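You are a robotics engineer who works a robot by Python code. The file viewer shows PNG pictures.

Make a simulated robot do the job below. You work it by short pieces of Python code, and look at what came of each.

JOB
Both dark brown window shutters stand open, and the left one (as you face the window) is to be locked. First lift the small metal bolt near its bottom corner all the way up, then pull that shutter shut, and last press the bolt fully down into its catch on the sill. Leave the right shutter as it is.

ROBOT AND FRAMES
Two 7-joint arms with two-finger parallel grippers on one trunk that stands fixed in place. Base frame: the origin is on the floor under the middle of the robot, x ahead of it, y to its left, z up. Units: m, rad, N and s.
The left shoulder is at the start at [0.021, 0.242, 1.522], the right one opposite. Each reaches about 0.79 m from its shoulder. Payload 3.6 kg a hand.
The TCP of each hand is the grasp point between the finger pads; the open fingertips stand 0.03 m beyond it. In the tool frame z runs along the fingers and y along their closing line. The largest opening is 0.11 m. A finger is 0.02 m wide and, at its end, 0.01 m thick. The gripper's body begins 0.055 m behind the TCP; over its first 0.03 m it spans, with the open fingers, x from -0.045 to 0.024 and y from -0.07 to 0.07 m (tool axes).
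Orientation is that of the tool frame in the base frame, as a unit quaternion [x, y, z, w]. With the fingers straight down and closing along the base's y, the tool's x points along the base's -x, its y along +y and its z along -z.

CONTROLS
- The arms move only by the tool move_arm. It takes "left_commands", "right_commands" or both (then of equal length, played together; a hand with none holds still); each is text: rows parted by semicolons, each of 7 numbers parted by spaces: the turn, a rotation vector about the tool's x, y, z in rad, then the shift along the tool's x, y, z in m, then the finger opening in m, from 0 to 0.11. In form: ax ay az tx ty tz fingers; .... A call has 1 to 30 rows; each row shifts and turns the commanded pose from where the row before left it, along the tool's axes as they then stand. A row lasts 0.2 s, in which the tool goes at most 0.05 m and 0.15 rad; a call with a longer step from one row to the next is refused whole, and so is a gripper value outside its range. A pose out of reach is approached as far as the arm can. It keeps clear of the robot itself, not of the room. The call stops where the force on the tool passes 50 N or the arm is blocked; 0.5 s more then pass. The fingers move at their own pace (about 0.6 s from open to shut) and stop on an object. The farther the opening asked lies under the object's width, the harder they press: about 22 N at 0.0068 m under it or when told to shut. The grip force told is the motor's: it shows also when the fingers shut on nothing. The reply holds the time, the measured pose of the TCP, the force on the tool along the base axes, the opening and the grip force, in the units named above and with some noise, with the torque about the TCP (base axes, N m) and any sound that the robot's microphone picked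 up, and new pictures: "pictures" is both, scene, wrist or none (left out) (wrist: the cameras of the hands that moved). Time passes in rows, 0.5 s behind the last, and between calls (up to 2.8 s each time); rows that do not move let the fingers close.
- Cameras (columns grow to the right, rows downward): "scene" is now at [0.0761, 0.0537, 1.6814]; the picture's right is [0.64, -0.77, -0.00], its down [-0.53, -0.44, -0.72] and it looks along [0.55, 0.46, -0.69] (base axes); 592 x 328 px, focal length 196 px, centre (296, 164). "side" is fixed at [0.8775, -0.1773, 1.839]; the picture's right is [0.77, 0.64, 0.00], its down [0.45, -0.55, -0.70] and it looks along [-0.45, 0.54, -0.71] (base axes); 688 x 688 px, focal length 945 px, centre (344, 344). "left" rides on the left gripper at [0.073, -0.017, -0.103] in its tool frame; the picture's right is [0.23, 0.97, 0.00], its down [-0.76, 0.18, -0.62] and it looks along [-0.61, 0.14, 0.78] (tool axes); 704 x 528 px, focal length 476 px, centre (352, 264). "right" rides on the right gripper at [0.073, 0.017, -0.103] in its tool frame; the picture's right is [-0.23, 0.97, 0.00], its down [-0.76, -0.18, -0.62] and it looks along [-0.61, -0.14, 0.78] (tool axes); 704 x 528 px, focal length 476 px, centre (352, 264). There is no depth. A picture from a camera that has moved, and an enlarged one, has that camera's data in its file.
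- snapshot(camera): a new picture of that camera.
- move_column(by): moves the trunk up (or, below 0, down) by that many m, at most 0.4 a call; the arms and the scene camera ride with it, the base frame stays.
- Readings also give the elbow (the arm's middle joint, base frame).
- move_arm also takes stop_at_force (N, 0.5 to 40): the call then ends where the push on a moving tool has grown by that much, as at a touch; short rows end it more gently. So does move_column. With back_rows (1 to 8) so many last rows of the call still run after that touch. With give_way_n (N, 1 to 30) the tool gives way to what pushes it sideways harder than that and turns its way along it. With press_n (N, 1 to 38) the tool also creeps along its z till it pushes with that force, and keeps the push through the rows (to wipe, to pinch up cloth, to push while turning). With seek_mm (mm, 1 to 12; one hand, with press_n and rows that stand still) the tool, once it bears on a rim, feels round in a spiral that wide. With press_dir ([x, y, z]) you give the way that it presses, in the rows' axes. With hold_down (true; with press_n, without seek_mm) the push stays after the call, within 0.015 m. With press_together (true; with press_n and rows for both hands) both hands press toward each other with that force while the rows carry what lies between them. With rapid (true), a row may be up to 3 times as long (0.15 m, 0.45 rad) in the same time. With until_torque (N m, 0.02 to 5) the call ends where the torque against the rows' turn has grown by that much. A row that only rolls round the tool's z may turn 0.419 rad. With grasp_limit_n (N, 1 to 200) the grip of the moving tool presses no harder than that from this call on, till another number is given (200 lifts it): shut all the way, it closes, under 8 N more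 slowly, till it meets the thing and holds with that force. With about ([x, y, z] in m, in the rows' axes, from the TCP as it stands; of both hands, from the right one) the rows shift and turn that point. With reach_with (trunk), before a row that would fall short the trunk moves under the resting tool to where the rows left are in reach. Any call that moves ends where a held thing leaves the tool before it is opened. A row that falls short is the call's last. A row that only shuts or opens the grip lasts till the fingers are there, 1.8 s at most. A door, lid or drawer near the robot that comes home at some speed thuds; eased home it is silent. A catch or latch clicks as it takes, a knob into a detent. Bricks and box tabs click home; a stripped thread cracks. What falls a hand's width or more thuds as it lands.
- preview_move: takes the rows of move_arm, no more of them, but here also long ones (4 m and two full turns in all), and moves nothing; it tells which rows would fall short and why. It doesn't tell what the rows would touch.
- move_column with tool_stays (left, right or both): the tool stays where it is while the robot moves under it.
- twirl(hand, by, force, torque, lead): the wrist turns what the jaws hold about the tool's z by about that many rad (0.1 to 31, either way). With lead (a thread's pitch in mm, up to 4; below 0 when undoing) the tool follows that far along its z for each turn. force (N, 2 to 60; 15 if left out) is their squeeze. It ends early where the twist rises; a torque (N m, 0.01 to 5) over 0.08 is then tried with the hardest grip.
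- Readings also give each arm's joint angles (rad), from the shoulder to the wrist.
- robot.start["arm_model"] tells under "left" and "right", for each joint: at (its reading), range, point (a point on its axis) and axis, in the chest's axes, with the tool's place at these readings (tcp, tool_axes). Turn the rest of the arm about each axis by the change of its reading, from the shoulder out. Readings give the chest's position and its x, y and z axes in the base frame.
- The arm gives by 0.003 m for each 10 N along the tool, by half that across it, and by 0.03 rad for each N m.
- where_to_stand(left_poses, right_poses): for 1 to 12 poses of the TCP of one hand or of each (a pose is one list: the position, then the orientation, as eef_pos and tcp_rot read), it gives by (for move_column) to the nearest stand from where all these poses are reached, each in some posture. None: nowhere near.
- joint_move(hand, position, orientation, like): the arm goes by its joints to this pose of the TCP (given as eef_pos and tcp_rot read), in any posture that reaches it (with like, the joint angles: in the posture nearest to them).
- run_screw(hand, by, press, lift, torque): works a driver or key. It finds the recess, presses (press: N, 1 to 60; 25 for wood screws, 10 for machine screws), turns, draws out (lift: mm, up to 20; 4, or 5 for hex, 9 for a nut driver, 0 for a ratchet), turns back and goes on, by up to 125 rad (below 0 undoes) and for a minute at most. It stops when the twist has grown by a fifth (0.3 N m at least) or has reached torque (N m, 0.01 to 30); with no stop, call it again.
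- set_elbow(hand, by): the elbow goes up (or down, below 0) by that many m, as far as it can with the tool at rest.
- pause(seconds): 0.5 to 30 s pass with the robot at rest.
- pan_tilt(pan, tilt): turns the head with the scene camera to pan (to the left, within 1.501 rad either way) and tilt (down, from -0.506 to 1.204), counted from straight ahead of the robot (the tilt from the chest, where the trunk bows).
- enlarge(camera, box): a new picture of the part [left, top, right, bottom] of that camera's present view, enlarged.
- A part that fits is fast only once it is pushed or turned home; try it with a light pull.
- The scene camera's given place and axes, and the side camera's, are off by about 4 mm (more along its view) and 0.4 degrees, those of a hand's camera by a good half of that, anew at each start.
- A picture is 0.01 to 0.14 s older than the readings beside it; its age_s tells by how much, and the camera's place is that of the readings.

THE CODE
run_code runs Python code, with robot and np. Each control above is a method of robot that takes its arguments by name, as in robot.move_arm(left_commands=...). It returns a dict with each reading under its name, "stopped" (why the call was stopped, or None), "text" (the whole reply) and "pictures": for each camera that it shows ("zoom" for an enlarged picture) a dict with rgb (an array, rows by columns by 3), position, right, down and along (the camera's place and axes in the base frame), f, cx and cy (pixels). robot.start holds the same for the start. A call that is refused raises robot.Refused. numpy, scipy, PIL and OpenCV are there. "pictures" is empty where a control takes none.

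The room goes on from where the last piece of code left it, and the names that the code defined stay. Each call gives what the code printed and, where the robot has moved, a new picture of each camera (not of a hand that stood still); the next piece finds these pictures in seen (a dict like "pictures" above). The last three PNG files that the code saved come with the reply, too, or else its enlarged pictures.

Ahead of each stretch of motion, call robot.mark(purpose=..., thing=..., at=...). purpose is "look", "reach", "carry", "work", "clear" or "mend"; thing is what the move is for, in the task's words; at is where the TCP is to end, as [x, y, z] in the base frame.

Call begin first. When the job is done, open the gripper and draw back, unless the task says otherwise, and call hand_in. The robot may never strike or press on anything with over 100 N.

Request:
begin()

```text
The code runs in /workdir/runs/start0.
time: 0.0
left_eef_pos: [0.4116, 0.3955, 1.4221]
left_tcp_rot: [0.001, 1.0, 0.0, 0.0]
left_force: [0.0, 0.0, 0.0]
left_torque: [0.01, -0.02, 0.04]
left_grip_width: 0.1099
left_gripper_force: 0.1
left_joint angles: [1.497, 1.18, -1.185, 1.759, 2.519, -2.41, 1.496]
left_elbow: [0.1632, 0.5197, 1.5206]
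right_eef_pos: [0.286, 0.0095, 1.4089]
right_tcp_rot: [0.0, 1.0, 0.0, 0.0]
right_force: [0.5, 0.8, -0.1]
right_torque: [0.01, -0.05, -0.04]
right_grip_width: 0.1101
right_gripper_force: 0.0
right_joint angles: [2.423, 0.066, -2.07, 2.009, -1.134, 1.14, -1.976]
right_elbow: [0.2383, -0.2376, 1.7481]
trunk travel left (down, up): [-0.635, 0.128]
chest position: [0.0022, 0.0007, 1.5216]
chest axes: [[1.0, 0.0, -0.0042], [0.0, 1.0, -0.0002], [0.0042, 0.0002, 1.0]]
head pan, tilt: [0.698, 0.764]
at 0 s; pictures: scene, right, left, side
```

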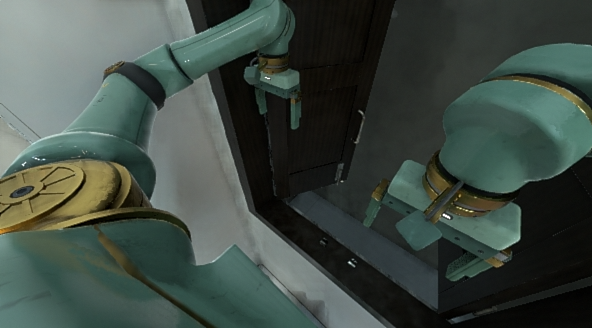

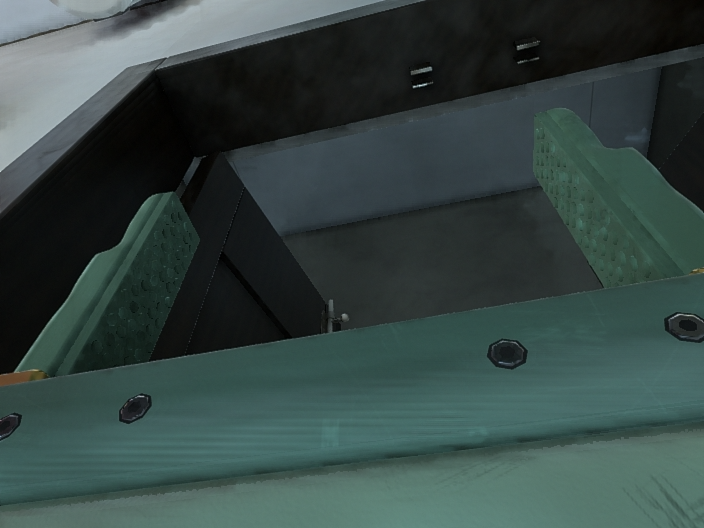

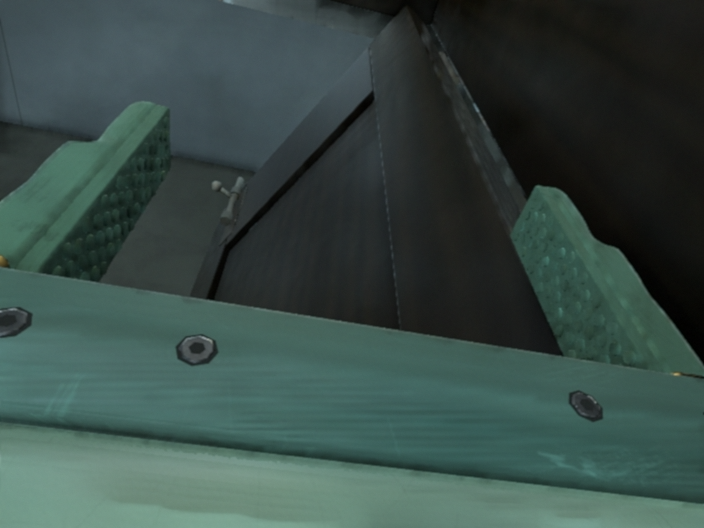

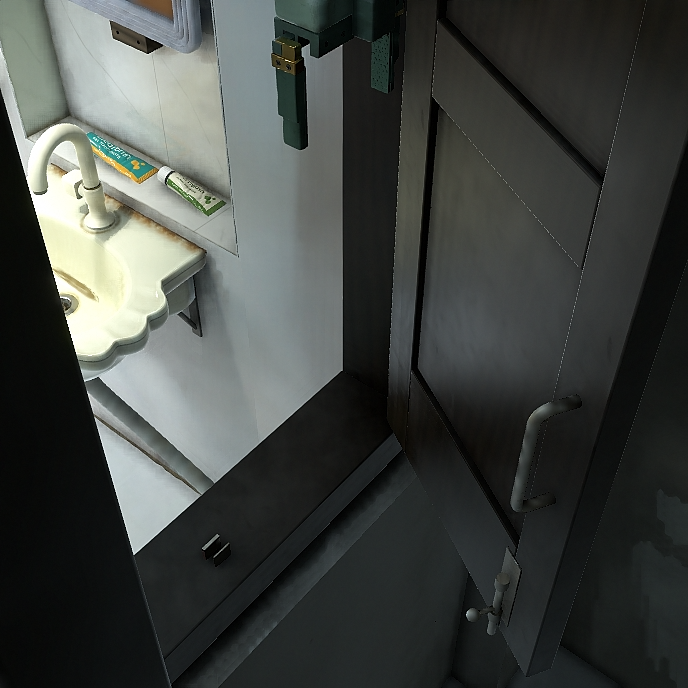

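```python
import numpy as np, json
from PIL import Image
print(robot.start.keys())
for k,v in robot.start.items():
    if k not in('pictures','text'): print(k, v)
for k,p in robot.start['pictures'].items():
    print(k,{a:(b if a!='rgb' else b.shape) for a,b in p.items()})
def gam(rgb,g=0.55):
    return (255*(rgb/255.)**g).astype(np.uint8)
def save(p,name,g=0.55,scale=1):
    im=Image.fromarray(gam(p['rgb'],g))
    if scale!=1: im=im.resize((int(im.width*scale),int(im.height*scale)),Image.LANCZOS)
    im.save(name)
P0=robot.start['pictures']
save(P0['scene'],'a.png',scale=2)
save(P0['side'],'b.png',scale=1.5)
save(P0['right'],'c.png',scale=1.5)
```

```text
dict_keys(['stopped', 'text', 'time', 'left_eef_pos', 'left_tcp_rot', 'left_force', 'left_torque', 'left_grip_width', 'left_gripper_force', 'left_joint angles', 'left_elbow', 'right_eef_pos', 'right_tcp_rot', 'right_force', 'right_torque', 'right_grip_width', 'right_gripper_force', 'right_joint angles', 'right_elbow', 'trunk travel left (down, up)', 'chest position', 'chest axes', 'head pan, tilt', 'pictures', 'arm_model'])
stopped None
time 0.0
left_eef_pos [0.4116, 0.3955, 1.4221]
left_tcp_rot [0.001, 1.0, 0.0, 0.0]
left_force [0.0, 0.0, 0.0]
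left_torque [0.01, -0.02, 0.04]
left_grip_width 0.1099
left_gripper_force 0.1
left_joint angles [1.497, 1.18, -1.185, 1.759, 2.519, -2.41, 1.496]
left_elbow [0.1632, 0.5197, 1.5206]
right_eef_pos [0.286, 0.0095, 1.4089]
right_tcp_rot [0.0, 1.0, 0.0, 0.0]
right_force [0.5, 0.8, -0.1]
right_torque [0.01, -0.05, -0.04]
right_grip_width 0.1101
right_gripper_force 0.0
right_joint angles [2.423, 0.066, -2.07, 2.009, -1.134, 1.14, -1.976]
right_elbow [0.2383, -0.2376, 1.7481]
trunk travel left (down, up) [-0.635, 0.128]
chest position [0.0022, 0.0007, 1.5216]
chest axes [[1.0, 0.0, -0.0042], [0.0, 1.0, -0.0002], [0.0042, 0.0002, 1.0]]
head pan, tilt [0.698, 0.764]
arm_model {'left': {'at': [1.49662, 1.17967, -1.1856, 1.75929, 2.51799, -2.40978, 1.49645], 'range': [[-1.15192, 2.96706], [-0.40143, 2.56563], [-2.56563, 2.56563], [0.03491, 2.51327], [-2.86234, 2.86234], [-2.86234, 2.86234], [-3.00197, 3.00197]], 'point': [[0.0195, 0.1734, 0.0003], [0.0195, 0.2414, 0.0003], [0.0551, 0.3279, -0.0023], [0.1638, 0.5195, 0.0007], [0.2528, 0.4961, 0.0303], [0.4086, 0.3942, 0.0912], [0.4088, 0.3942, 0.0362]], 'axis': [[0.0, -1.0, -0.0002], [0.0738, -0.0002, 0.9973], [-0.3802, -0.9245, 0.0279], [0.2781, -0.143, -0.9499], [-0.7952, 0.5204, -0.3112], [-0.8657, -0.0649, 0.4964], [-0.0044, 0.0, 1.0]], 'slides': [False, False, False, False, False, False, False], 'tcp': [0.4094, 0.3942, -0.0988], 'tool_axes': [[-1.0, -0.0006, -0.0044], [-0.0006, 1.0, 0.0], [0.0044, 0.0, -1.0]]}, 'right': {'at': [2.42269, 0.06702, -2.06909, 2.00922, -1.13446, 1.13883, -1.97571], 'range': [[-1.15192, 2.96706], [-0.40143, 2.56563], [-2.56563, 2.56563], [0.03491, 2.51327], [-2.86234, 2.86234], [-2.86234, 2.86234], [-3.00197, 3.00197]], 'point': [[0.0195, -0.174, 0.0002], [0.0195, -0.242, 0.0002], [0.081, -0.2483, 0.0705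], [0.236, -0.2374, 0.2267], [0.2659, -0.1526, 0.1912], [0.2819, 0.0084, 0.0809], [0.2823, 0.0084, 0.0259]], 'axis': [[0.0, -1.0, -0.0002], [0.7527, 0.0001, -0.6583], [0.6568, -0.0672, 0.751], [-0.6401, 0.4768, 0.6025], [0.082, 0.8221, -0.5634], [-0.7928, 0.3414, -0.505], [0.0061, 0.0002, -1.0]], 'slides': [False, False, False, False, False, False, False], 'tcp': [0.2831, 0.0084, -0.1091], 'tool_axes': [[-1.0, 0.0003, -0.0061], [0.0003, 1.0, 0.0002], [0.0061, 0.0002, -1.0]]}}
scene {'position': array([0.0761, 0.0537, 1.6814]), 'right': array([ 6.424e-01, -7.663e-01, -1.000e-04]), 'down': array([-0.5308, -0.4449, -0.7213]), 'along': array([ 0.5527,  0.4634, -0.6926]), 'f': 195.6, 'cx': 296.0, 'cy': 164.0, 'age_s': 0.032, 'rgb': (328, 592, 3)}
right {'position': array([0.211 , 0.0262, 1.512 ]), 'right': array([ 2.264e-01,  9.741e-01, -7.000e-04]), 'down': array([ 0.7612, -0.1765,  0.6241]), 'along': array([ 0.6077, -0.1419, -0.7813]), 'f': 475.5, 'cx': 352.0, 'cy': 264.0, 'age_s': 0.022, 'rgb': (528, 704, 3)}
left {'position': array([0.3394, 0.3777, 1.5222]), 'right': array([-0.2269,  0.9739, -0.001 ]), 'down': array([0.7619, 0.1782, 0.6226]), 'along': array([ 0.6066,  0.1405, -0.7825]), 'f': 475.5, 'cx': 352.0, 'cy': 264.0, 'age_s': 0.036, 'rgb': (528, 704, 3)}
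side {'position': array([ 0.8775, -0.1773,  1.839 ]), 'right': array([0.7719, 0.6358, 0.    ]), 'down': array([ 0.4509, -0.5474, -0.705 ]), 'along': array([-0.4482,  0.5441, -0.7092]), 'f': 945.1, 'cx': 344.0, 'cy': 344.0, 'age_s': 0.093, 'rgb': (688, 688, 3)}
at 0 s; pictures: a.png, b.png, c.png
```

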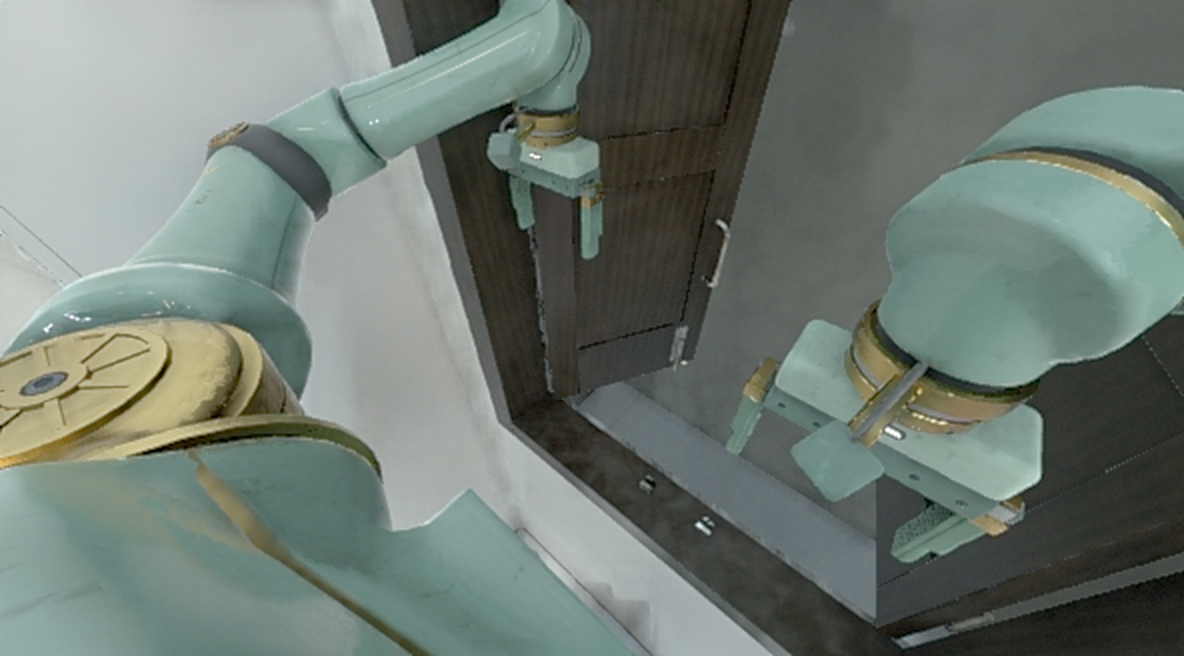

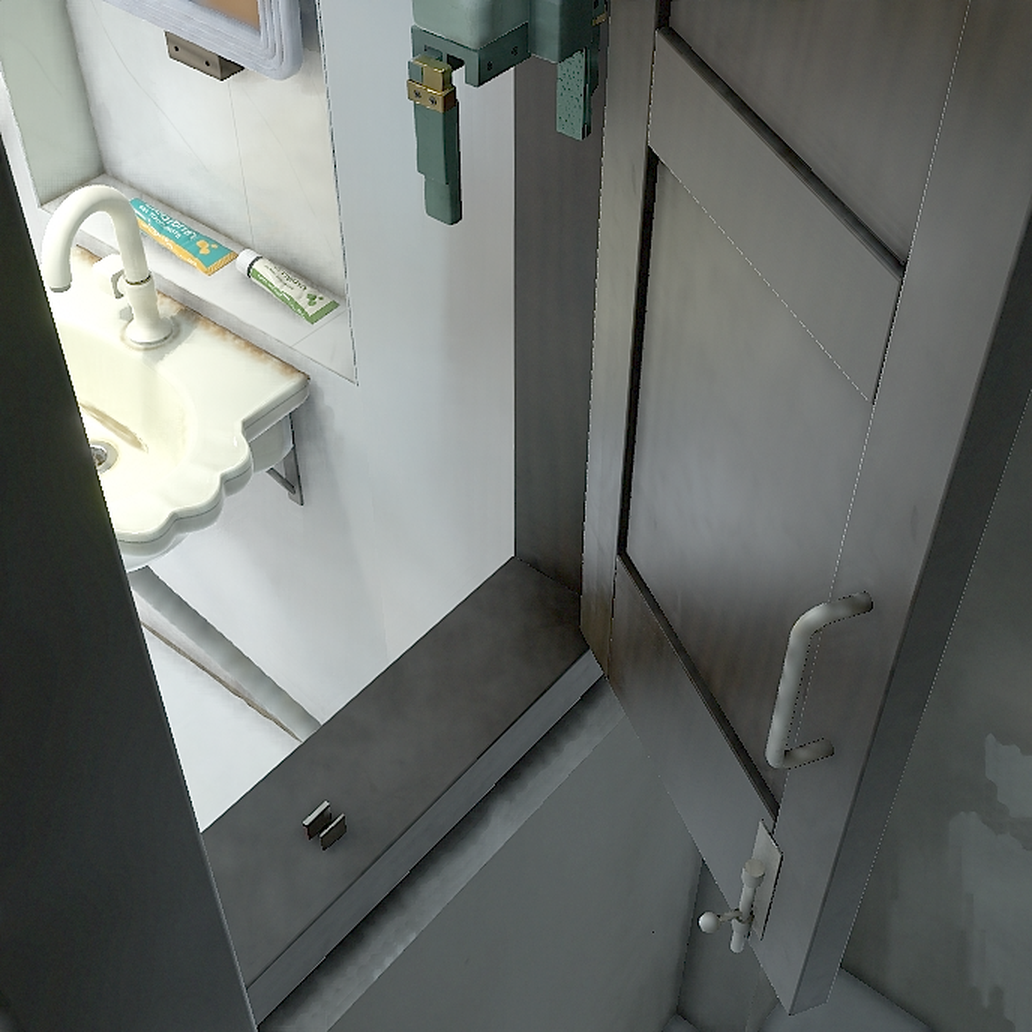

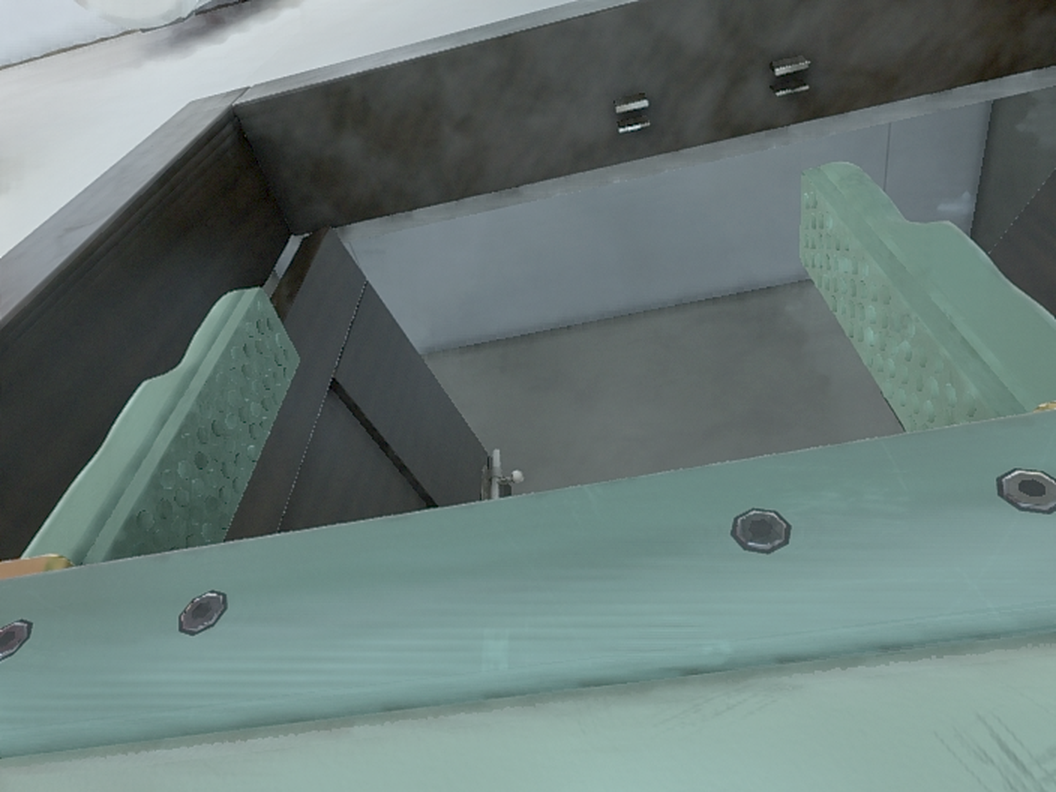

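```python
Z={}
def zoom(cam,box,name,g=0.55):
    r=robot.enlarge(camera=cam,box=box)
    p=r['pictures']['zoom']
    Z[name]=p
    save(p,name+'.png',g)
    print(name,{a:(b if a!='rgb' else b.shape) for a,b in p.items()})
    return p
zoom('side',[430,530,570,670],'s_bolt')
zoom('side',[480,380,620,520],'s_handle')
zoom('side',[160,490,280,610],'s_catch')
```

```text
s_bolt {'position': array([ 0.8775, -0.1773,  1.839 ]), 'right': array([0.7719, 0.6358, 0.    ]), 'down': array([ 0.4509, -0.5474, -0.705 ]), 'along': array([-0.4482,  0.5441, -0.7092]), 'f': 4644.6, 'cx': -422.6, 'cy': -914.1, 'age_s': 0.093, 'rgb': (688, 688, 3)}
s_handle {'position': array([ 0.8775, -0.1773,  1.839 ]), 'right': array([0.7719, 0.6358, 0.    ]), 'down': array([ 0.4509, -0.5474, -0.705 ]), 'along': array([-0.4482,  0.5441, -0.7092]), 'f': 4644.6, 'cx': -668.3, 'cy': -176.9, 'age_s': 0.093, 'rgb': (688, 688, 3)}
s_catch {'position': array([ 0.8775, -0.1773,  1.839 ]), 'right': array([0.7719, 0.6358, 0.    ]), 'down': array([ 0.4509, -0.5474, -0.705 ]), 'along': array([-0.4482,  0.5441, -0.7092]), 'f': 5418.8, 'cx': 1054.9, 'cy': -837.1, 'age_s': 0.093, 'rgb': (688, 688, 3)}
at 0 s; pictures: s_bolt.png, s_handle.png, s_catch.png
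```

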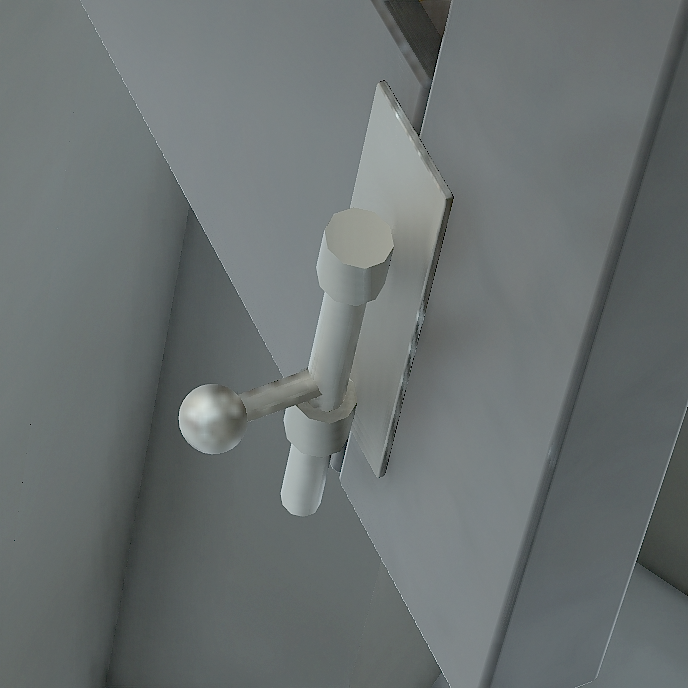

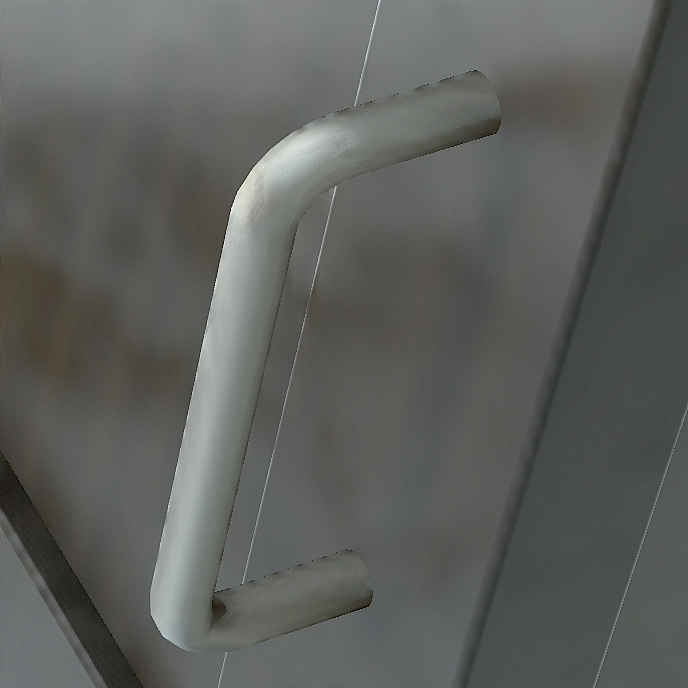

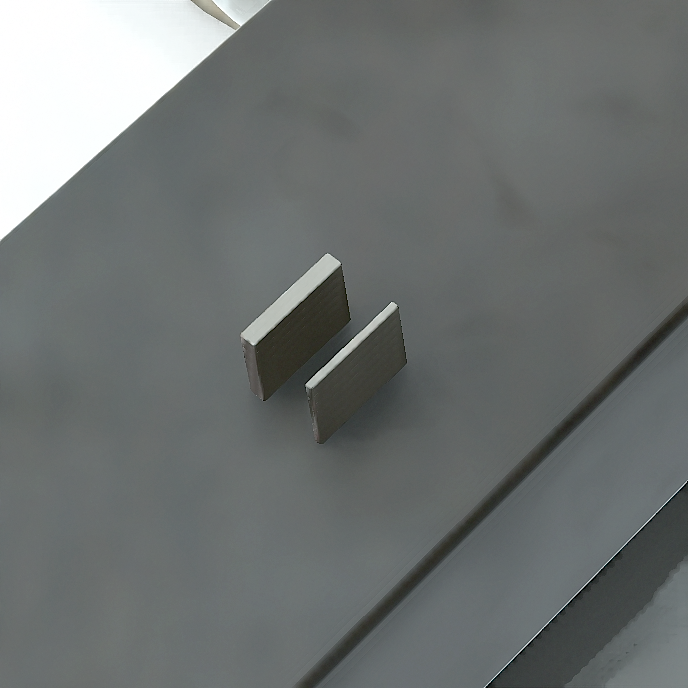

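```python
zoom('scene',[300,100,400,200],'c_bolt')
zoom('left',[175,150,285,260],'l_bolt')
zoom('scene',[300,215,380,295],'c_catch')
```

```text
c_bolt {'position': array([0.0761, 0.0537, 1.6814]), 'right': array([ 6.424e-01, -7.663e-01, -1.000e-04]), 'down': array([-0.5308, -0.4449, -0.7213]), 'along': array([ 0.5527,  0.4634, -0.6926]), 'f': 641.6, 'cx': 118.9, 'cy': 209.9, 'age_s': 0.032, 'rgb': (328, 592, 3)}
l_bolt {'position': array([0.3394, 0.3777, 1.5222]), 'right': array([-0.2269,  0.9739, -0.001 ]), 'down': array([0.7619, 0.1782, 0.6226]), 'along': array([ 0.6066,  0.1405, -0.7825]), 'f': 2282.3, 'cx': 937.6, 'cy': 547.2, 'age_s': 0.036, 'rgb': (528, 704, 3)}
c_catch {'position': array([0.0761, 0.0537, 1.6814]), 'right': array([ 6.424e-01, -7.663e-01, -1.000e-04]), 'down': array([-0.5308, -0.4449, -0.7213]), 'along': array([ 0.5527,  0.4634, -0.6926]), 'f': 802.0, 'cx': 115.6, 'cy': -209.1, 'age_s': 0.032, 'rgb': (328, 592, 3)}
at 0 s; pictures: c_bolt.png, l_bolt.png, c_catch.png
```

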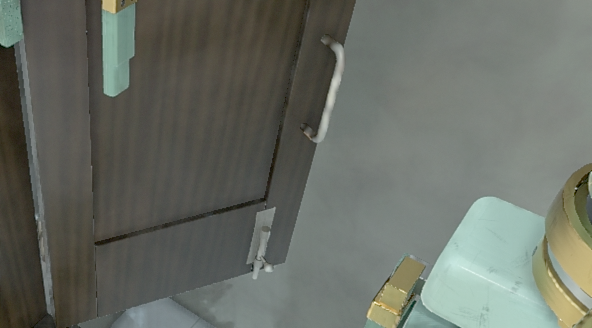

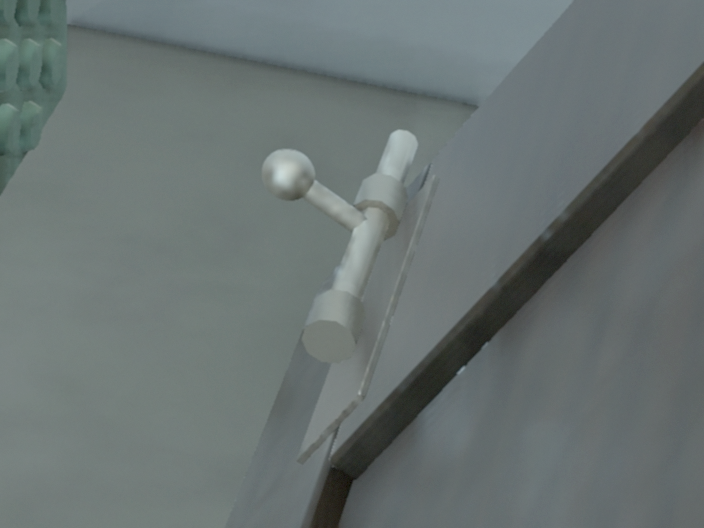

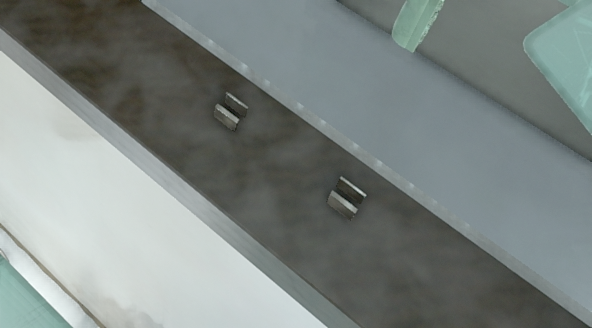

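```python
np.set_printoptions(precision=4,suppress=True,linewidth=160)
def ray(p,u,v):
    d=np.array(p['along'])+np.array(p['right'])*(u-p['cx'])/p['f']+np.array(p['down'])*(v-p['cy'])/p['f']
    return np.array(p['position']),d/np.linalg.norm(d)
def proj(p,X):
    d=np.array(X)-p['position']; z=d@p['along']
    return np.array([p['cx']+p['f']*(d@p['right'])/z,p['cy']+p['f']*(d@p['down'])/z])
def tri(obs,show=None):
    A=np.zeros((3,3));b=np.zeros(3)
    rs=[ray(*o) for o in obs]
    for o,d in rs:
        M=np.eye(3)-np.outer(d,d);A+=M;b+=M@o
    X=np.linalg.solve(A,b)
    res=[np.linalg.norm((np.eye(3)-np.outer(d,d))@(X-o)) for o,d in rs]
    if show: print(show,X,np.array(res))
    return X
def plane(p,u,v,ax,val):
    o,d=ray(p,u,v); return o+d*(val-o[ax])/d[ax]
sb,lb,cb,sh=Z['s_bolt'],Z['l_bolt'],Z['c_bolt'],Z['s_handle']
knob=tri([(sb,212.5,418.5),(lb,288.5,174),(cb,269,268)],'knob')
tri([(sb,212.5,418.5),(lb,288.5,174)],'knob2')
tri([(sb,359,238),(lb,329,341)],'topcap')
tri([(sb,301,497),(lb,403,143),(cb,255,277)],'tip')
tri([(sb,382,81),(lb,360,400),(cb,257,213)],'plate top hinge side')
tri([(sb,449,197),(lb,299,461),(cb,275,208)],'plate top free side')
tri([(sh,484,101),(cb,325,39)],'handle top root')
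tri([(sh,357,577),(cb,306,129)],'handle bottom root')
tri([(sh,275,170),(cb,341,49)],'handle top corner')
tri([(sh,180,630),(cb,319,140)],'handle bottom corner')
tri([(Z['s_catch'],334,259),(Z['c_catch'],217,106)],'catch inner +y')
tri([(Z['s_catch'],249,340),(Z['c_catch'],238,121)],'catch inner -y')
tri([(Z['s_catch'],394,304),(Z['c_catch'],227,94)],'catch outer +y')
tri([(Z['s_catch'],309,387),(Z['c_catch'],247,109)],'catch outer -y')
zoom('right',[380,10,570,120],'r_catch')
zoom('side',[330,340,470,480],'s_hinge')
zoom('scene',[230,150,330,230],'c_hinge')
```

```text
knob [0.6769 0.2749 0.98  ] [0.005  0.0022 0.0053]
knob2 [0.6764 0.2738 0.9748] [0.0019 0.0019]
topcap [0.6895 0.2967 1.0292] [0.0021 0.0021]
tip [0.69   0.2976 0.9304] [0.0051 0.0024 0.0057]
plate top hinge side [0.6818 0.3116 1.0649] [0.0049 0.0009 0.0045]
plate top free side [0.7055 0.2978 1.0647] [0.0047 0.0017 0.0049]
handle top root [0.7186 0.29   1.3211] [0.0046 0.0046]
handle bottom root [0.7188 0.2875 1.2005] [0.0025 0.0025]
handle top corner [0.702  0.2611 1.3233] [0.008 0.008]
handle bottom corner [0.7026 0.2605 1.2038] [0.0051 0.0051]
catch inner +y [0.3954 0.1936 0.9452] [0.0047 0.0047]
catch inner -y [0.396  0.1704 0.9455] [0.0049 0.0049]
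catch outer +y [0.4114 0.1935 0.9449] [0.0043 0.0043]
catch outer -y [0.4116 0.1706 0.9442] [0.0047 0.0047]
r_catch {'position': array([0.211 , 0.0262, 1.512 ]), 'right': array([ 0.2264,  0.9741, -0.0007]), 'down': array([ 0.7612, -0.1765,  0.6241]), 'along': array([ 0.6077, -0.1419, -0.7813]), 'f': 1761.8, 'cx': -103.7, 'cy': 978.2, 'age_s': 0.022, 'rgb': (528, 704, 3)}
s_hinge {'position': array([ 0.8775, -0.1773,  1.839 ]), 'right': array([0.7719, 0.6358, 0.    ]), 'down': array([ 0.4509, -0.5474, -0.705 ]), 'along': array([-0.4482,  0.5441, -0.7092]), 'f': 4644.6, 'cx': 68.8, 'cy': 19.7, 'age_s': 0.093, 'rgb': (688, 688, 3)}
c_hinge {'position': array([0.0761, 0.0537, 1.6814]), 'right': array([ 0.6424, -0.7663, -0.0001]), 'down': array([-0.5308, -0.4449, -0.7213]), 'along': array([ 0.5527,  0.4634, -0.6926]), 'f': 802.0, 'cx': 361.6, 'cy': 57.4, 'age_s': 0.032, 'rgb': (328, 592, 3)}
at 0 s; pictures: r_catch.png, s_hinge.png, c_hinge.png
```

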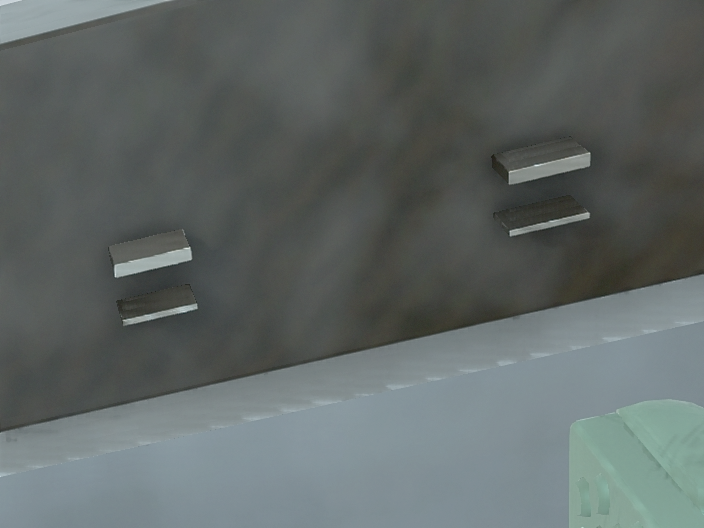

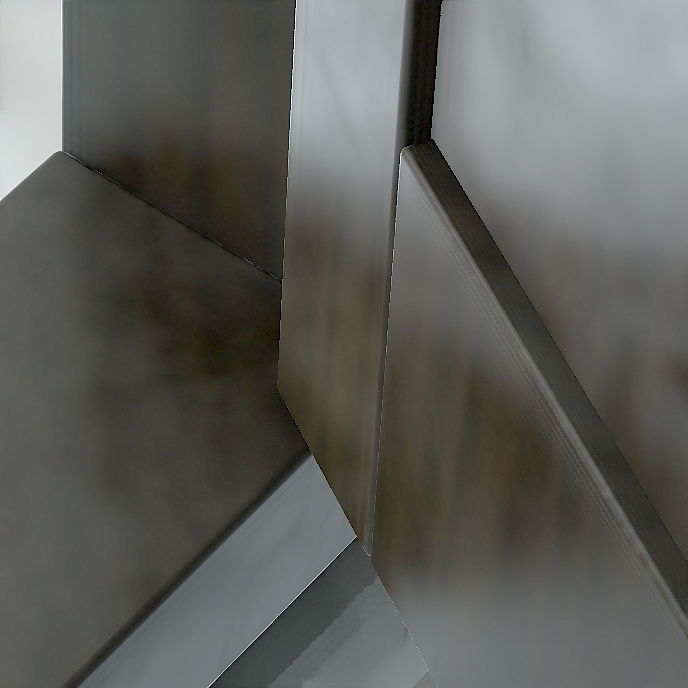

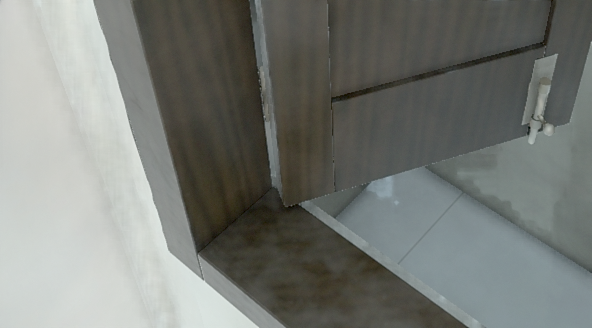

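```python
zoom('side',[250,0,420,170],'s_fing')
zoom('scene',[220,50,340,140],'c_fing')
zoom('left',[320,0,480,120],'l_hinge')
```

```text
s_fing {'position': array([ 0.8775, -0.1773,  1.839 ]), 'right': array([0.7719, 0.6358, 0.    ]), 'down': array([ 0.4509, -0.5474, -0.705 ]), 'along': array([-0.4482,  0.5441, -0.7092]), 'f': 3825.0, 'cx': 380.4, 'cy': 1392.2, 'age_s': 0.093, 'rgb': (688, 688, 3)}
c_fing {'position': array([0.0761, 0.0537, 1.6814]), 'right': array([ 0.6424, -0.7663, -0.0001]), 'down': array([-0.5308, -0.4449, -0.7213]), 'along': array([ 0.5527,  0.4634, -0.6926]), 'f': 712.9, 'cx': 354.3, 'cy': 415.5, 'age_s': 0.032, 'rgb': (328, 592, 3)}
l_hinge {'position': array([0.3394, 0.3777, 1.5222]), 'right': array([-0.2269,  0.9739, -0.001 ]), 'down': array([0.7619, 0.1782, 0.6226]), 'along': array([ 0.6066,  0.1405, -0.7825]), 'f': 2092.1, 'cx': 140.8, 'cy': 1161.6, 'age_s': 0.036, 'rgb': (528, 704, 3)}
at 0 s; pictures: s_fing.png, c_fing.png, l_hinge.png
```

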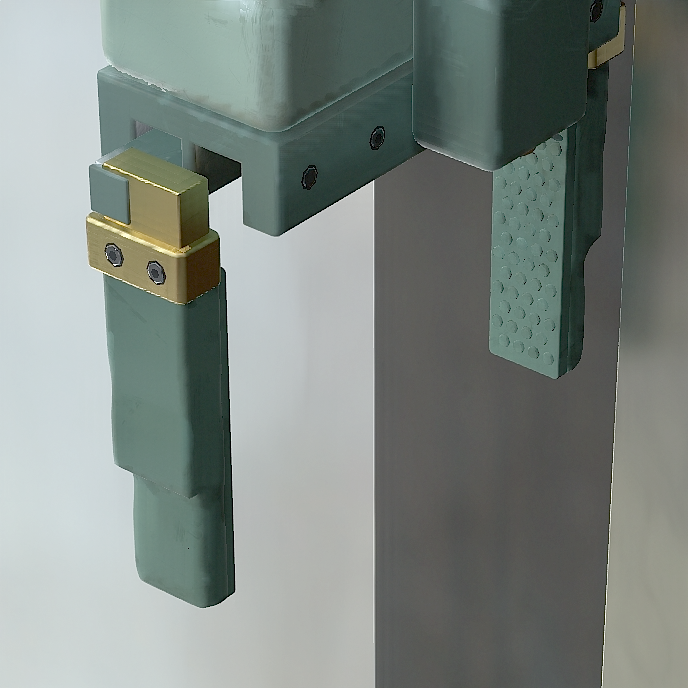

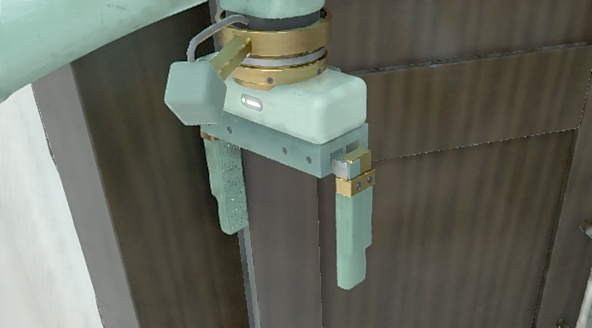

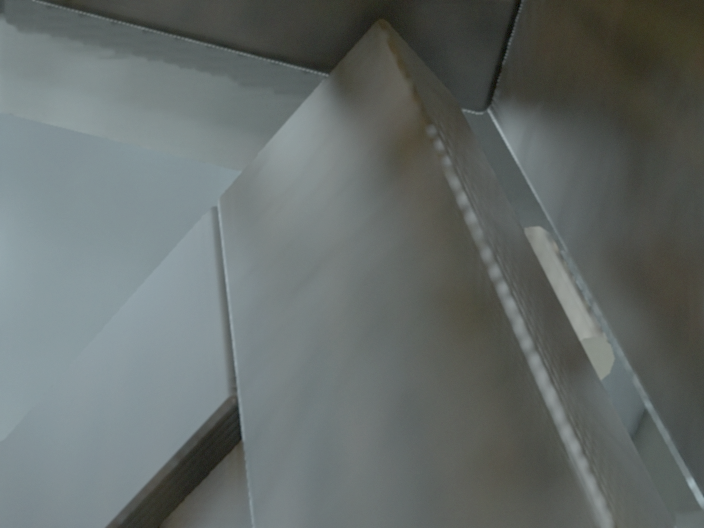

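```python
from scipy.spatial.transform import Rotation as Rot
from scipy.optimize import least_squares
for X in ([0.4016,0.4505,1.3921],[0.4216,0.4505,1.3921],[0.4216,0.3405,1.3921],[0.4216,0.3305,1.3921],[0.4016,0.3305,1.3921],[0.4016,0.3405,1.3921]):
    print(X,proj(Z['s_fing'],X),proj(Z['c_fing'],X),proj(P0['left'],X))
camof={'s':'side','c':'scene','l':'left','r':'right'}
pts={
'knob':[('s_bolt',212.5,418.5),('l_bolt',288.5,174),('c_bolt',269,268)],
'cap':[('s_bolt',359,238),('l_bolt',329,341)],
'tip':[('s_bolt',301,497),('l_bolt',403,143),('c_bolt',255,277)],
'pl1':[('s_bolt',382,81),('l_bolt',360,400),('c_bolt',257,213)],
'pl2':[('s_bolt',449,197),('l_bolt',299,461),('c_bolt',275,208)],
'hT':[('s_handle',484,101),('c_bolt',325,39)],
'hB':[('s_handle',357,577),('c_bolt',306,129)],
'ci+':[('s_catch',334,259),('c_catch',217,106),('r_catch',590,159)],
'ci-':[('s_catch',249,340),('c_catch',238,121),('r_catch',509,178)],
'co+':[('s_catch',394,304),('c_catch',227,94),('r_catch',589,214)],
'co-':[('s_catch',309,387),('c_catch',247,109),('r_catch',510,233)],
'di+':[('c_catch',332,193),('r_catch',191,254)],
'di-':[('c_catch',356,211),('r_catch',115,271)],
'shb':[('s_hinge',278,388),('c_hinge',286,207),('l_hinge',381,19)],
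'stile_b':[('s_hinge',370,555),('c_hinge',335,192),('l_hinge',217,206)],
'rail_t':[('s_hinge',402,150),('c_hinge',332,102),('l_hinge',233,396)],
'rail_t2':[('c_bolt',266,202),('l_bolt',331,461)],
'sill_corner':[('s_hinge',62,152),('c_hinge',198,254)],
'sill_corner_out':[('c_hinge',273,186),('l_hinge',489,108)],
}
known=[('s_fing',490,353,[0.4016,0.4505,1.3921]),('s_fing',560,380,[0.4216,0.4505,1.3921])]
cams=['side','scene','left','right']
def corr(p,c):
    R=Rot.from_rotvec(c[3:]).as_matrix()
    q=dict(p);q['position']=p['position']+c[:3]
    for k in('right','down','along'): q[k]=R@p[k]
    return q
names=list(pts)
X0=np.array([tri([(Z[n],u,v) for n,u,v in pts[k]]) for k in names])
def resid(x):
    C=x[:24].reshape(4,6);X=x[24:].reshape(-1,3);r=[]
    for i,c in enumerate(cams):
        s=1 if i<2 else 0.55
        r+=list(C[i,:3]/(0.003*s))+list(C[i,3:]/(0.005*s))
    for k,Xk in zip(names,X):
        for n,u,v in pts[k]:
            ci=cams.index(camof[n[0]]);p=corr(Z[n],C[ci])
            r+=list((proj(p,Xk)-[u,v])/(1.0 if n[0]=='c' else 2.0))
    for n,u,v,Xk in known:
        ci=cams.index(camof[n[0]]);p=corr(Z[n],C[ci])
        r+=list((proj(p,Xk)-[u,v])/10)
    return np.array(r)
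sol=least_squares(resid,np.r_[np.zeros(24),X0.ravel()])
C=sol.x[:24].reshape(4,6);XX=dict(zip(names,sol.x[24:].reshape(-1,3)))
print(sol.cost);print(C)
for k in names: print(k,XX[k])
```

```text
[0.4016, 0.4505, 1.3921] [519.9528 325.3009] [234.33   237.7778] [532.7129 198.4764]
[0.4216, 0.4505, 1.3921] [589.838  354.1933] [252.5592 228.0359] [505.8421 248.1422]
[0.4216, 0.3405, 1.3921] [272.3108 563.646 ] [357.2963 276.3597] [174.2217 182.8193]
[0.4216, 0.3305, 1.3921] [241.0816 584.246 ] [367.8368 281.223 ] [140.5699 176.1905]
[0.4016, 0.3305, 1.3921] [169.4151 550.4577] [350.1201 293.1863] [137.5056 113.656 ]
[0.4016, 0.3405, 1.3921] [200.7797 530.3116] [339.5125 288.1103] [174.2293 121.5378]
14.170003849621326
[[ 0.0021  0.0011  0.0021  0.0039  0.0034 -0.0029]
 [-0.0002  0.0005 -0.0022 -0.003   0.0022  0.0017]
 [ 0.0009  0.0009 -0.0003  0.0012 -0.0007 -0.0012]
 [ 0.0004 -0.0002  0.0001 -0.0003 -0.0007 -0.0004]]
knob [0.6759 0.2772 0.9796]
cap [0.6891 0.2999 1.0334]
tip [0.6889 0.2999 0.9299]
pl1 [0.6814 0.3135 1.0655]
pl2 [0.7048 0.3    1.0644]
hT [0.7187 0.2938 1.3187]
hB [0.7187 0.2927 1.199 ]
ci+ [0.393  0.1966 0.9461]
ci- [0.3933 0.1732 0.9461]
co+ [0.4091 0.1966 0.9459]
co- [0.4094 0.1732 0.9456]
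di+ [0.391  0.076  0.9529]
di- [0.3907 0.0529 0.9534]
shb [0.4274 0.4608 0.9316]
stile_b [0.4788 0.4314 0.9326]
rail_t [0.4797 0.4309 1.0801]
rail_t2 [0.6914 0.3099 1.079 ]
sill_corner [0.3265 0.4961 0.9234]
sill_corner_out [0.4412 0.4946 0.9278]
at 0 s; pictures: none, as the robot has not moved
```

```python
known=[('s_fing',489,354,[0.4016,0.4505,1.3921]),('s_fing',559,381,[0.4216,0.4505,1.3921]),('s_fing',236,593,[0.4216,0.3405,1.3921])]
pts['hC1']=[('s_handle',268,180),('c_bolt',341,50)]
pts['free_b']=[('c_bolt',285,263)]
del pts['free_b']
names=list(pts)
X0=np.array([tri([(Z[n],u,v) for n,u,v in pts[k]]) for k in names])
def resid2(x):
    r=list(resid(x));X=dict(zip(names,x[24:].reshape(-1,3)))
    C=x[:24].reshape(4,6)
    for n,u,v,Xk in known:
        r+=list((proj(corr(Z[n],C[0]),Xk)-[u,v])/4)
    r+=list((X['hT']-X['hB'])[:2]/0.0005)+list((X['cap']-X['tip'])[:2]/0.0005)+list((X['stile_b']-X['rail_t'])[:2]/0.0005)
    r+=[(X['rail_t']-X['rail_t2'])[2]/0.001,(X['ci+']-X['di+'])[2]/0.0005,(X['ci-']-X['di-'])[2]/0.0005]
    return np.array(r)
sol=least_squares(resid2,np.r_[np.zeros(24),X0.ravel()])
C=sol.x[:24].reshape(4,6);XX=dict(zip(names,sol.x[24:].reshape(-1,3)))
print(sol.cost);print(C)
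for k in names: print(k,XX[k])
def cz(n): return corr(Z[n],C[cams.index(camof[n[0]])])
u_=(XX['hT']+XX['hB'])/2-XX['shb'];u_[2]=0;u_/=np.linalg.norm(u_)
n_=np.array([u_[1],-u_[0],0]);print('u',u_,'n',n_,np.degrees(np.arctan2(u_[0],-u_[1])))
# sill edges
side=corr(P0['side'],C[0]);rt=corr(P0['right'],C[3]);sc=corr(P0['scene'],C[1]);lf=corr(P0['left'],C[2])
zs=0.926
print('sill inner',plane(cz('s_catch'),0,241,2,zs),plane(cz('s_catch'),270,0,2,zs),plane(cz('s_hinge'),0,202,2,zs),plane(rt,155,70,2,zs))
print('sill outer',plane(cz('r_catch'),0,431,2,zs),plane(cz('r_catch'),703,274,2,zs),plane(rt,194,157,2,zs),plane(cz('l_hinge'),328,73,2,zs))
# handle bar: ray intersect plane through roots containing n
for uv in [(262,225),(184,600),(222,410)]:
    o,d=ray(cz('s_handle'),*uv);t=((XX['hT']+XX['hB'])/2-o)@u_/(d@u_);X=o+t*d;print('bar',X,(X-XX['hT'])@n_,t)
def ori(yaw,pitch,ydir=None,roll=0):
    yaw,pitch=np.radians([yaw,pitch])
    z=np.array([np.cos(yaw)*np.cos(pitch),np.sin(yaw)*np.cos(pitch),-np.sin(pitch)])
    y=np.array([-np.sin(yaw),np.cos(yaw),0]) if ydir is None else np.array(ydir,float)
    y=y-z*(y@z);y/=np.linalg.norm(y)
    R=np.c_[np.cross(y,z),y,z]
    return R@Rot.from_rotvec([0,0,np.radians(roll)]).as_matrix()
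def pose(p,R): return list(map(float,p))+list(map(float,Rot.from_matrix(R).as_quat()))
for yaw,pitch in [(20,30),(30,30),(40,30),(50,30),(60,30),(60,40),(45,20),(60,20)]:
  for roll in (0,180):
    R=ori(yaw,pitch,roll=roll)
    r=robot.where_to_stand(left_poses=[pose(XX['knob']-0.02*R[:,2],R)])
    print(yaw,pitch,roll,r['text'])
```

```text
40.14389432495889
[[ 0.0028  0.0035  0.0043  0.0008  0.0026 -0.0042]
 [-0.0001 -0.0017 -0.0048  0.0018  0.0013  0.0004]
 [ 0.0015  0.0017 -0.0006  0.0016 -0.0019 -0.0017]
 [ 0.0007  0.      0.0002  0.0001 -0.0011  0.    ]]
knob [0.6775 0.2779 0.9788]
cap [0.6907 0.3006 1.0329]
tip [0.6907 0.3006 0.9289]
pl1 [0.683  0.3143 1.0649]
pl2 [0.7064 0.3008 1.0638]
hT [0.7204 0.2944 1.3194]
hB [0.7202 0.2941 1.1982]
ci+ [0.3939 0.1975 0.945 ]
ci- [0.3941 0.1741 0.945 ]
co+ [0.41   0.1975 0.9447]
co- [0.4102 0.1741 0.9444]
di+ [0.3942 0.0772 0.945 ]
di- [0.3941 0.0538 0.945 ]
shb [0.4289 0.4619 0.9302]
stile_b [0.4807 0.4323 0.9315]
rail_t [0.4811 0.4321 1.079 ]
rail_t2 [0.6928 0.3106 1.0787]
sill_corner [0.3282 0.4972 0.922 ]
sill_corner_out [0.4425 0.4956 0.9277]
hC1 [0.7029 0.2624 1.3179]
u [ 0.8668 -0.4987  0.    ] n [-0.4987 -0.8668  0.    ] 60.084260047379935
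sill inner [0.329  0.1662 0.926 ] [0.3288 0.2421 0.926 ] [0.3294 0.4695 0.926 ] [ 0.3274 -0.2418  0.926 ]
sill outer [0.4436 0.0084 0.926 ] [0.4439 0.2394 0.926 ] [ 0.4422 -0.2448  0.926 ] [0.4444 0.4529 0.926 ]
bar [0.7028 0.2637 1.3056] 0.03533636720793627 0.7155863761009758
bar [0.7031 0.2644 1.2093] 0.034634164916724615 0.7907841548152127
bar [0.7028 0.2638 1.2605] 0.03529651790819162 0.7501155523789809
20 30 0 by: -0.3
20 30 180 by: -0.3
30 30 0 by: -0.3
30 30 180 by: -0.3
40 30 0 by: -0.4
40 30 180 by: -0.4
50 30 0 by: -0.4
50 30 180 by: -0.4
60 30 0 by: -0.5
60 30 180 by: -0.5
60 40 0 by: -0.5
60 40 180 by: -0.5
45 20 0 by: -0.4
45 20 180 by: -0.4
60 20 0 by: -0.5
60 20 180 by: -0.5
at 0 s; pictures: scene, side
```

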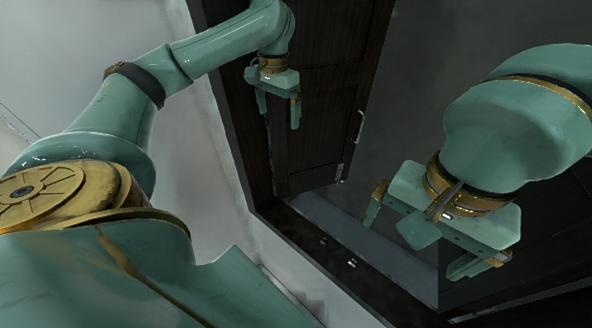

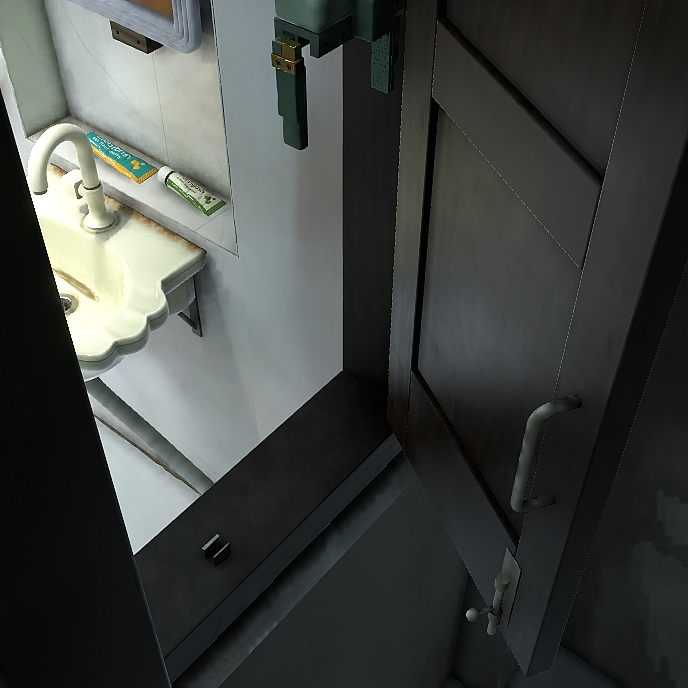

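```python
AM=robot.start['arm_model']
def fk(h,q,chest=None,cax=np.eye(3)):
    m=AM[h];R=np.eye(3);t=np.zeros(3);Ps=[];Ax=[]
    for i in range(7):
        p=np.array(m['point'][i]);a=np.array(m['axis'][i]);a=a/np.linalg.norm(a)
        Ps.append(R@p+t);Ax.append(R@a)
        Ri=Rot.from_rotvec(a*(q[i]-m['at'][i])).as_matrix()
        t=t+R@(p-Ri@p);R=R@Ri
    tcp=R@np.array(m['tcp'])+t;Rt=R@np.array(m['tool_axes']).T
    c=np.array([0.0022,0.0007,1.5216]) if chest is None else np.array(chest)
    return cax@tcp+c,cax@Rt,np.array(Ps)@cax.T+c,np.array(Ax)@cax.T
def ik(h,p,R,q0,chest,iters=60,wq=0.0):
    rg=np.array(AM[h]['range']);q=np.array(q0,float)
    for it in range(iters):
        t,Rt,Ps,Ax=fk(h,q,chest)
        e=np.r_[p-t,0.3*Rot.from_matrix(R@Rt.T).as_rotvec()]
        if np.linalg.norm(e)<2e-4: break
        J=np.r_[np.cross(Ax,t-Ps).T,0.3*Ax.T]
        mid=rg.mean(1);hw=(rg[:,1]-rg[:,0])/2
        W=np.diag(np.clip(1-((q-mid)/hw)**6,0.02,1))
        dq=W@J.T@np.linalg.solve(J@W@J.T+1e-4*np.eye(6),e)
        dq*=min(1,0.3/np.abs(dq).max())
        q=np.clip(q+dq,rg[:,0]+0.02,rg[:,1]-0.02)
    return q,np.linalg.norm(e)
qL0=np.array(AM['left']['at']);qR0=np.array(AM['right']['at'])
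print(fk('left',qL0)[2]);print(fk('right',qR0)[2])
zoom('scene',[150,180,400,328],'c_low',0.7)
zoom('right',[0,0,260,195],'r_low',0.7)
zoom('scene',[400,150,592,328],'c_rsh',0.5)
print('right shutter',plane(rt,220,152,2,0.931),plane(rt,325,303,2,0.931),plane(rt,345,318,2,0.979))
```

```text
[[0.0217 0.1741 1.5219]
 [0.0217 0.2421 1.5219]
 [0.0573 0.3286 1.5193]
 [0.166  0.5202 1.5223]
 [0.255  0.4968 1.5519]
 [0.4108 0.3949 1.6128]
 [0.411  0.3949 1.5578]]
[[ 0.0217 -0.1733  1.5218]
 [ 0.0217 -0.2413  1.5218]
 [ 0.0832 -0.2476  1.5921]
 [ 0.2382 -0.2367  1.7483]
 [ 0.2681 -0.1519  1.7128]
 [ 0.2841  0.0091  1.6025]
 [ 0.2845  0.0091  1.5475]]
c_low {'position': array([0.0761, 0.0537, 1.6814]), 'right': array([ 0.6424, -0.7663, -0.0001]), 'down': array([-0.5308, -0.4449, -0.7213]), 'along': array([ 0.5527,  0.4634, -0.6926]), 'f': 433.5, 'cx': 342.5, 'cy': -35.5, 'age_s': 0.032, 'rgb': (328, 592, 3)}
r_low {'position': array([0.211 , 0.0262, 1.512 ]), 'right': array([ 0.2264,  0.9741, -0.0007]), 'down': array([ 0.7612, -0.1765,  0.6241]), 'along': array([ 0.6077, -0.1419, -0.7813]), 'f': 1287.5, 'cx': 953.1, 'cy': 714.8, 'age_s': 0.022, 'rgb': (528, 704, 3)}
c_rsh {'position': array([0.0761, 0.0537, 1.6814]), 'right': array([ 0.6424, -0.7663, -0.0001]), 'down': array([-0.5308, -0.4449, -0.7213]), 'along': array([ 0.5527,  0.4634, -0.6926]), 'f': 360.4, 'cx': 46.6, 'cy': 25.8, 'age_s': 0.032, 'rgb': (328, 592, 3)}
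right shutter [ 0.4413 -0.206   0.931 ] [ 0.7361 -0.1424  0.931 ] [ 0.7313 -0.1062  0.979 ]
at 0 s; pictures: c_low.png, r_low.png, c_rsh.png
```

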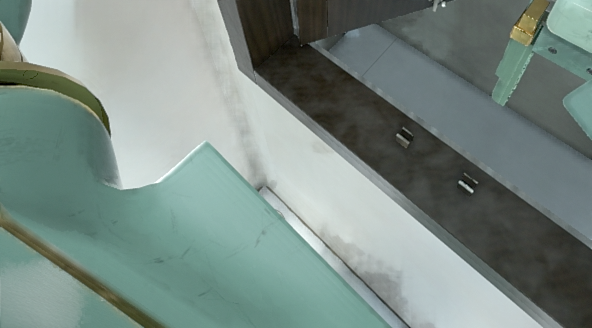

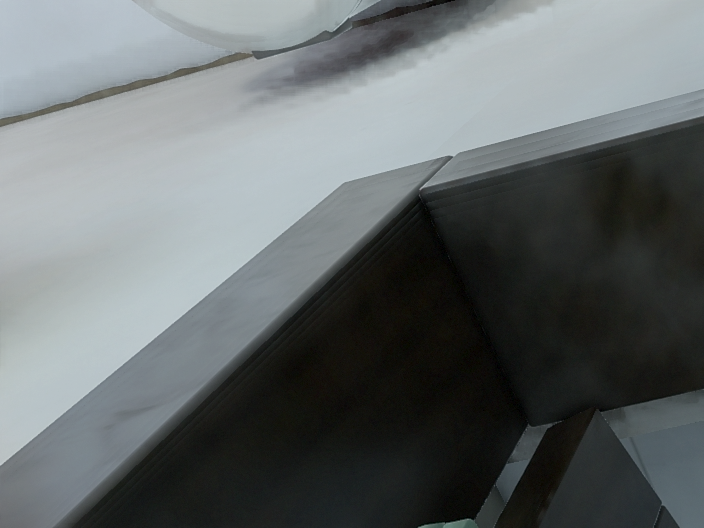

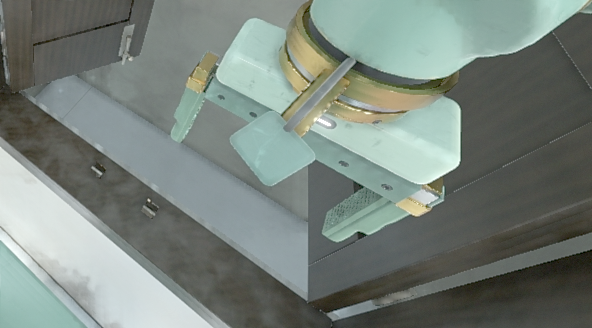

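```python
import time
t0=time.time()
R=ori(0,0)
for z in (1.6,1.45,1.3,1.15,1.0,0.85):
    out=[]
    for x in (0.70,0.75,0.78,0.80,0.83,0.87,0.92):
        r=robot.where_to_stand(left_poses=[pose([x,0.242,z],R)])
        out.append((x,r.get('by')))
    print(z,out)
print(time.time()-t0)
```

```text
1.6 [(0.7, 0.0), (0.75, 0.0), (0.78, 0.1), (0.8, None), (0.83, None), (0.87, None), (0.92, None)]
1.45 [(0.7, -0.1), (0.75, -0.1), (0.78, -0.1), (0.8, None), (0.83, None), (0.87, None), (0.92, None)]
1.3 [(0.7, -0.2), (0.75, -0.4), (0.78, -0.4), (0.8, -0.4), (0.83, None), (0.87, None), (0.92, None)]
1.15 [(0.7, -0.3), (0.75, -0.4), (0.78, -0.5), (0.8, -0.5), (0.83, -0.6), (0.87, -0.6), (0.92, None)]
1.0 [(0.7, -0.4), (0.75, -0.4), (0.78, -0.5), (0.8, -0.5), (0.83, -0.6), (0.87, -0.6), (0.92, -0.6)]
0.85 [(0.7, -0.5), (0.75, -0.5), (0.78, -0.5), (0.8, -0.6), (0.83, -0.6), (0.87, -0.6), (0.92, -0.6)]
4.574868679046631
at 0 s; pictures: scene, side
```

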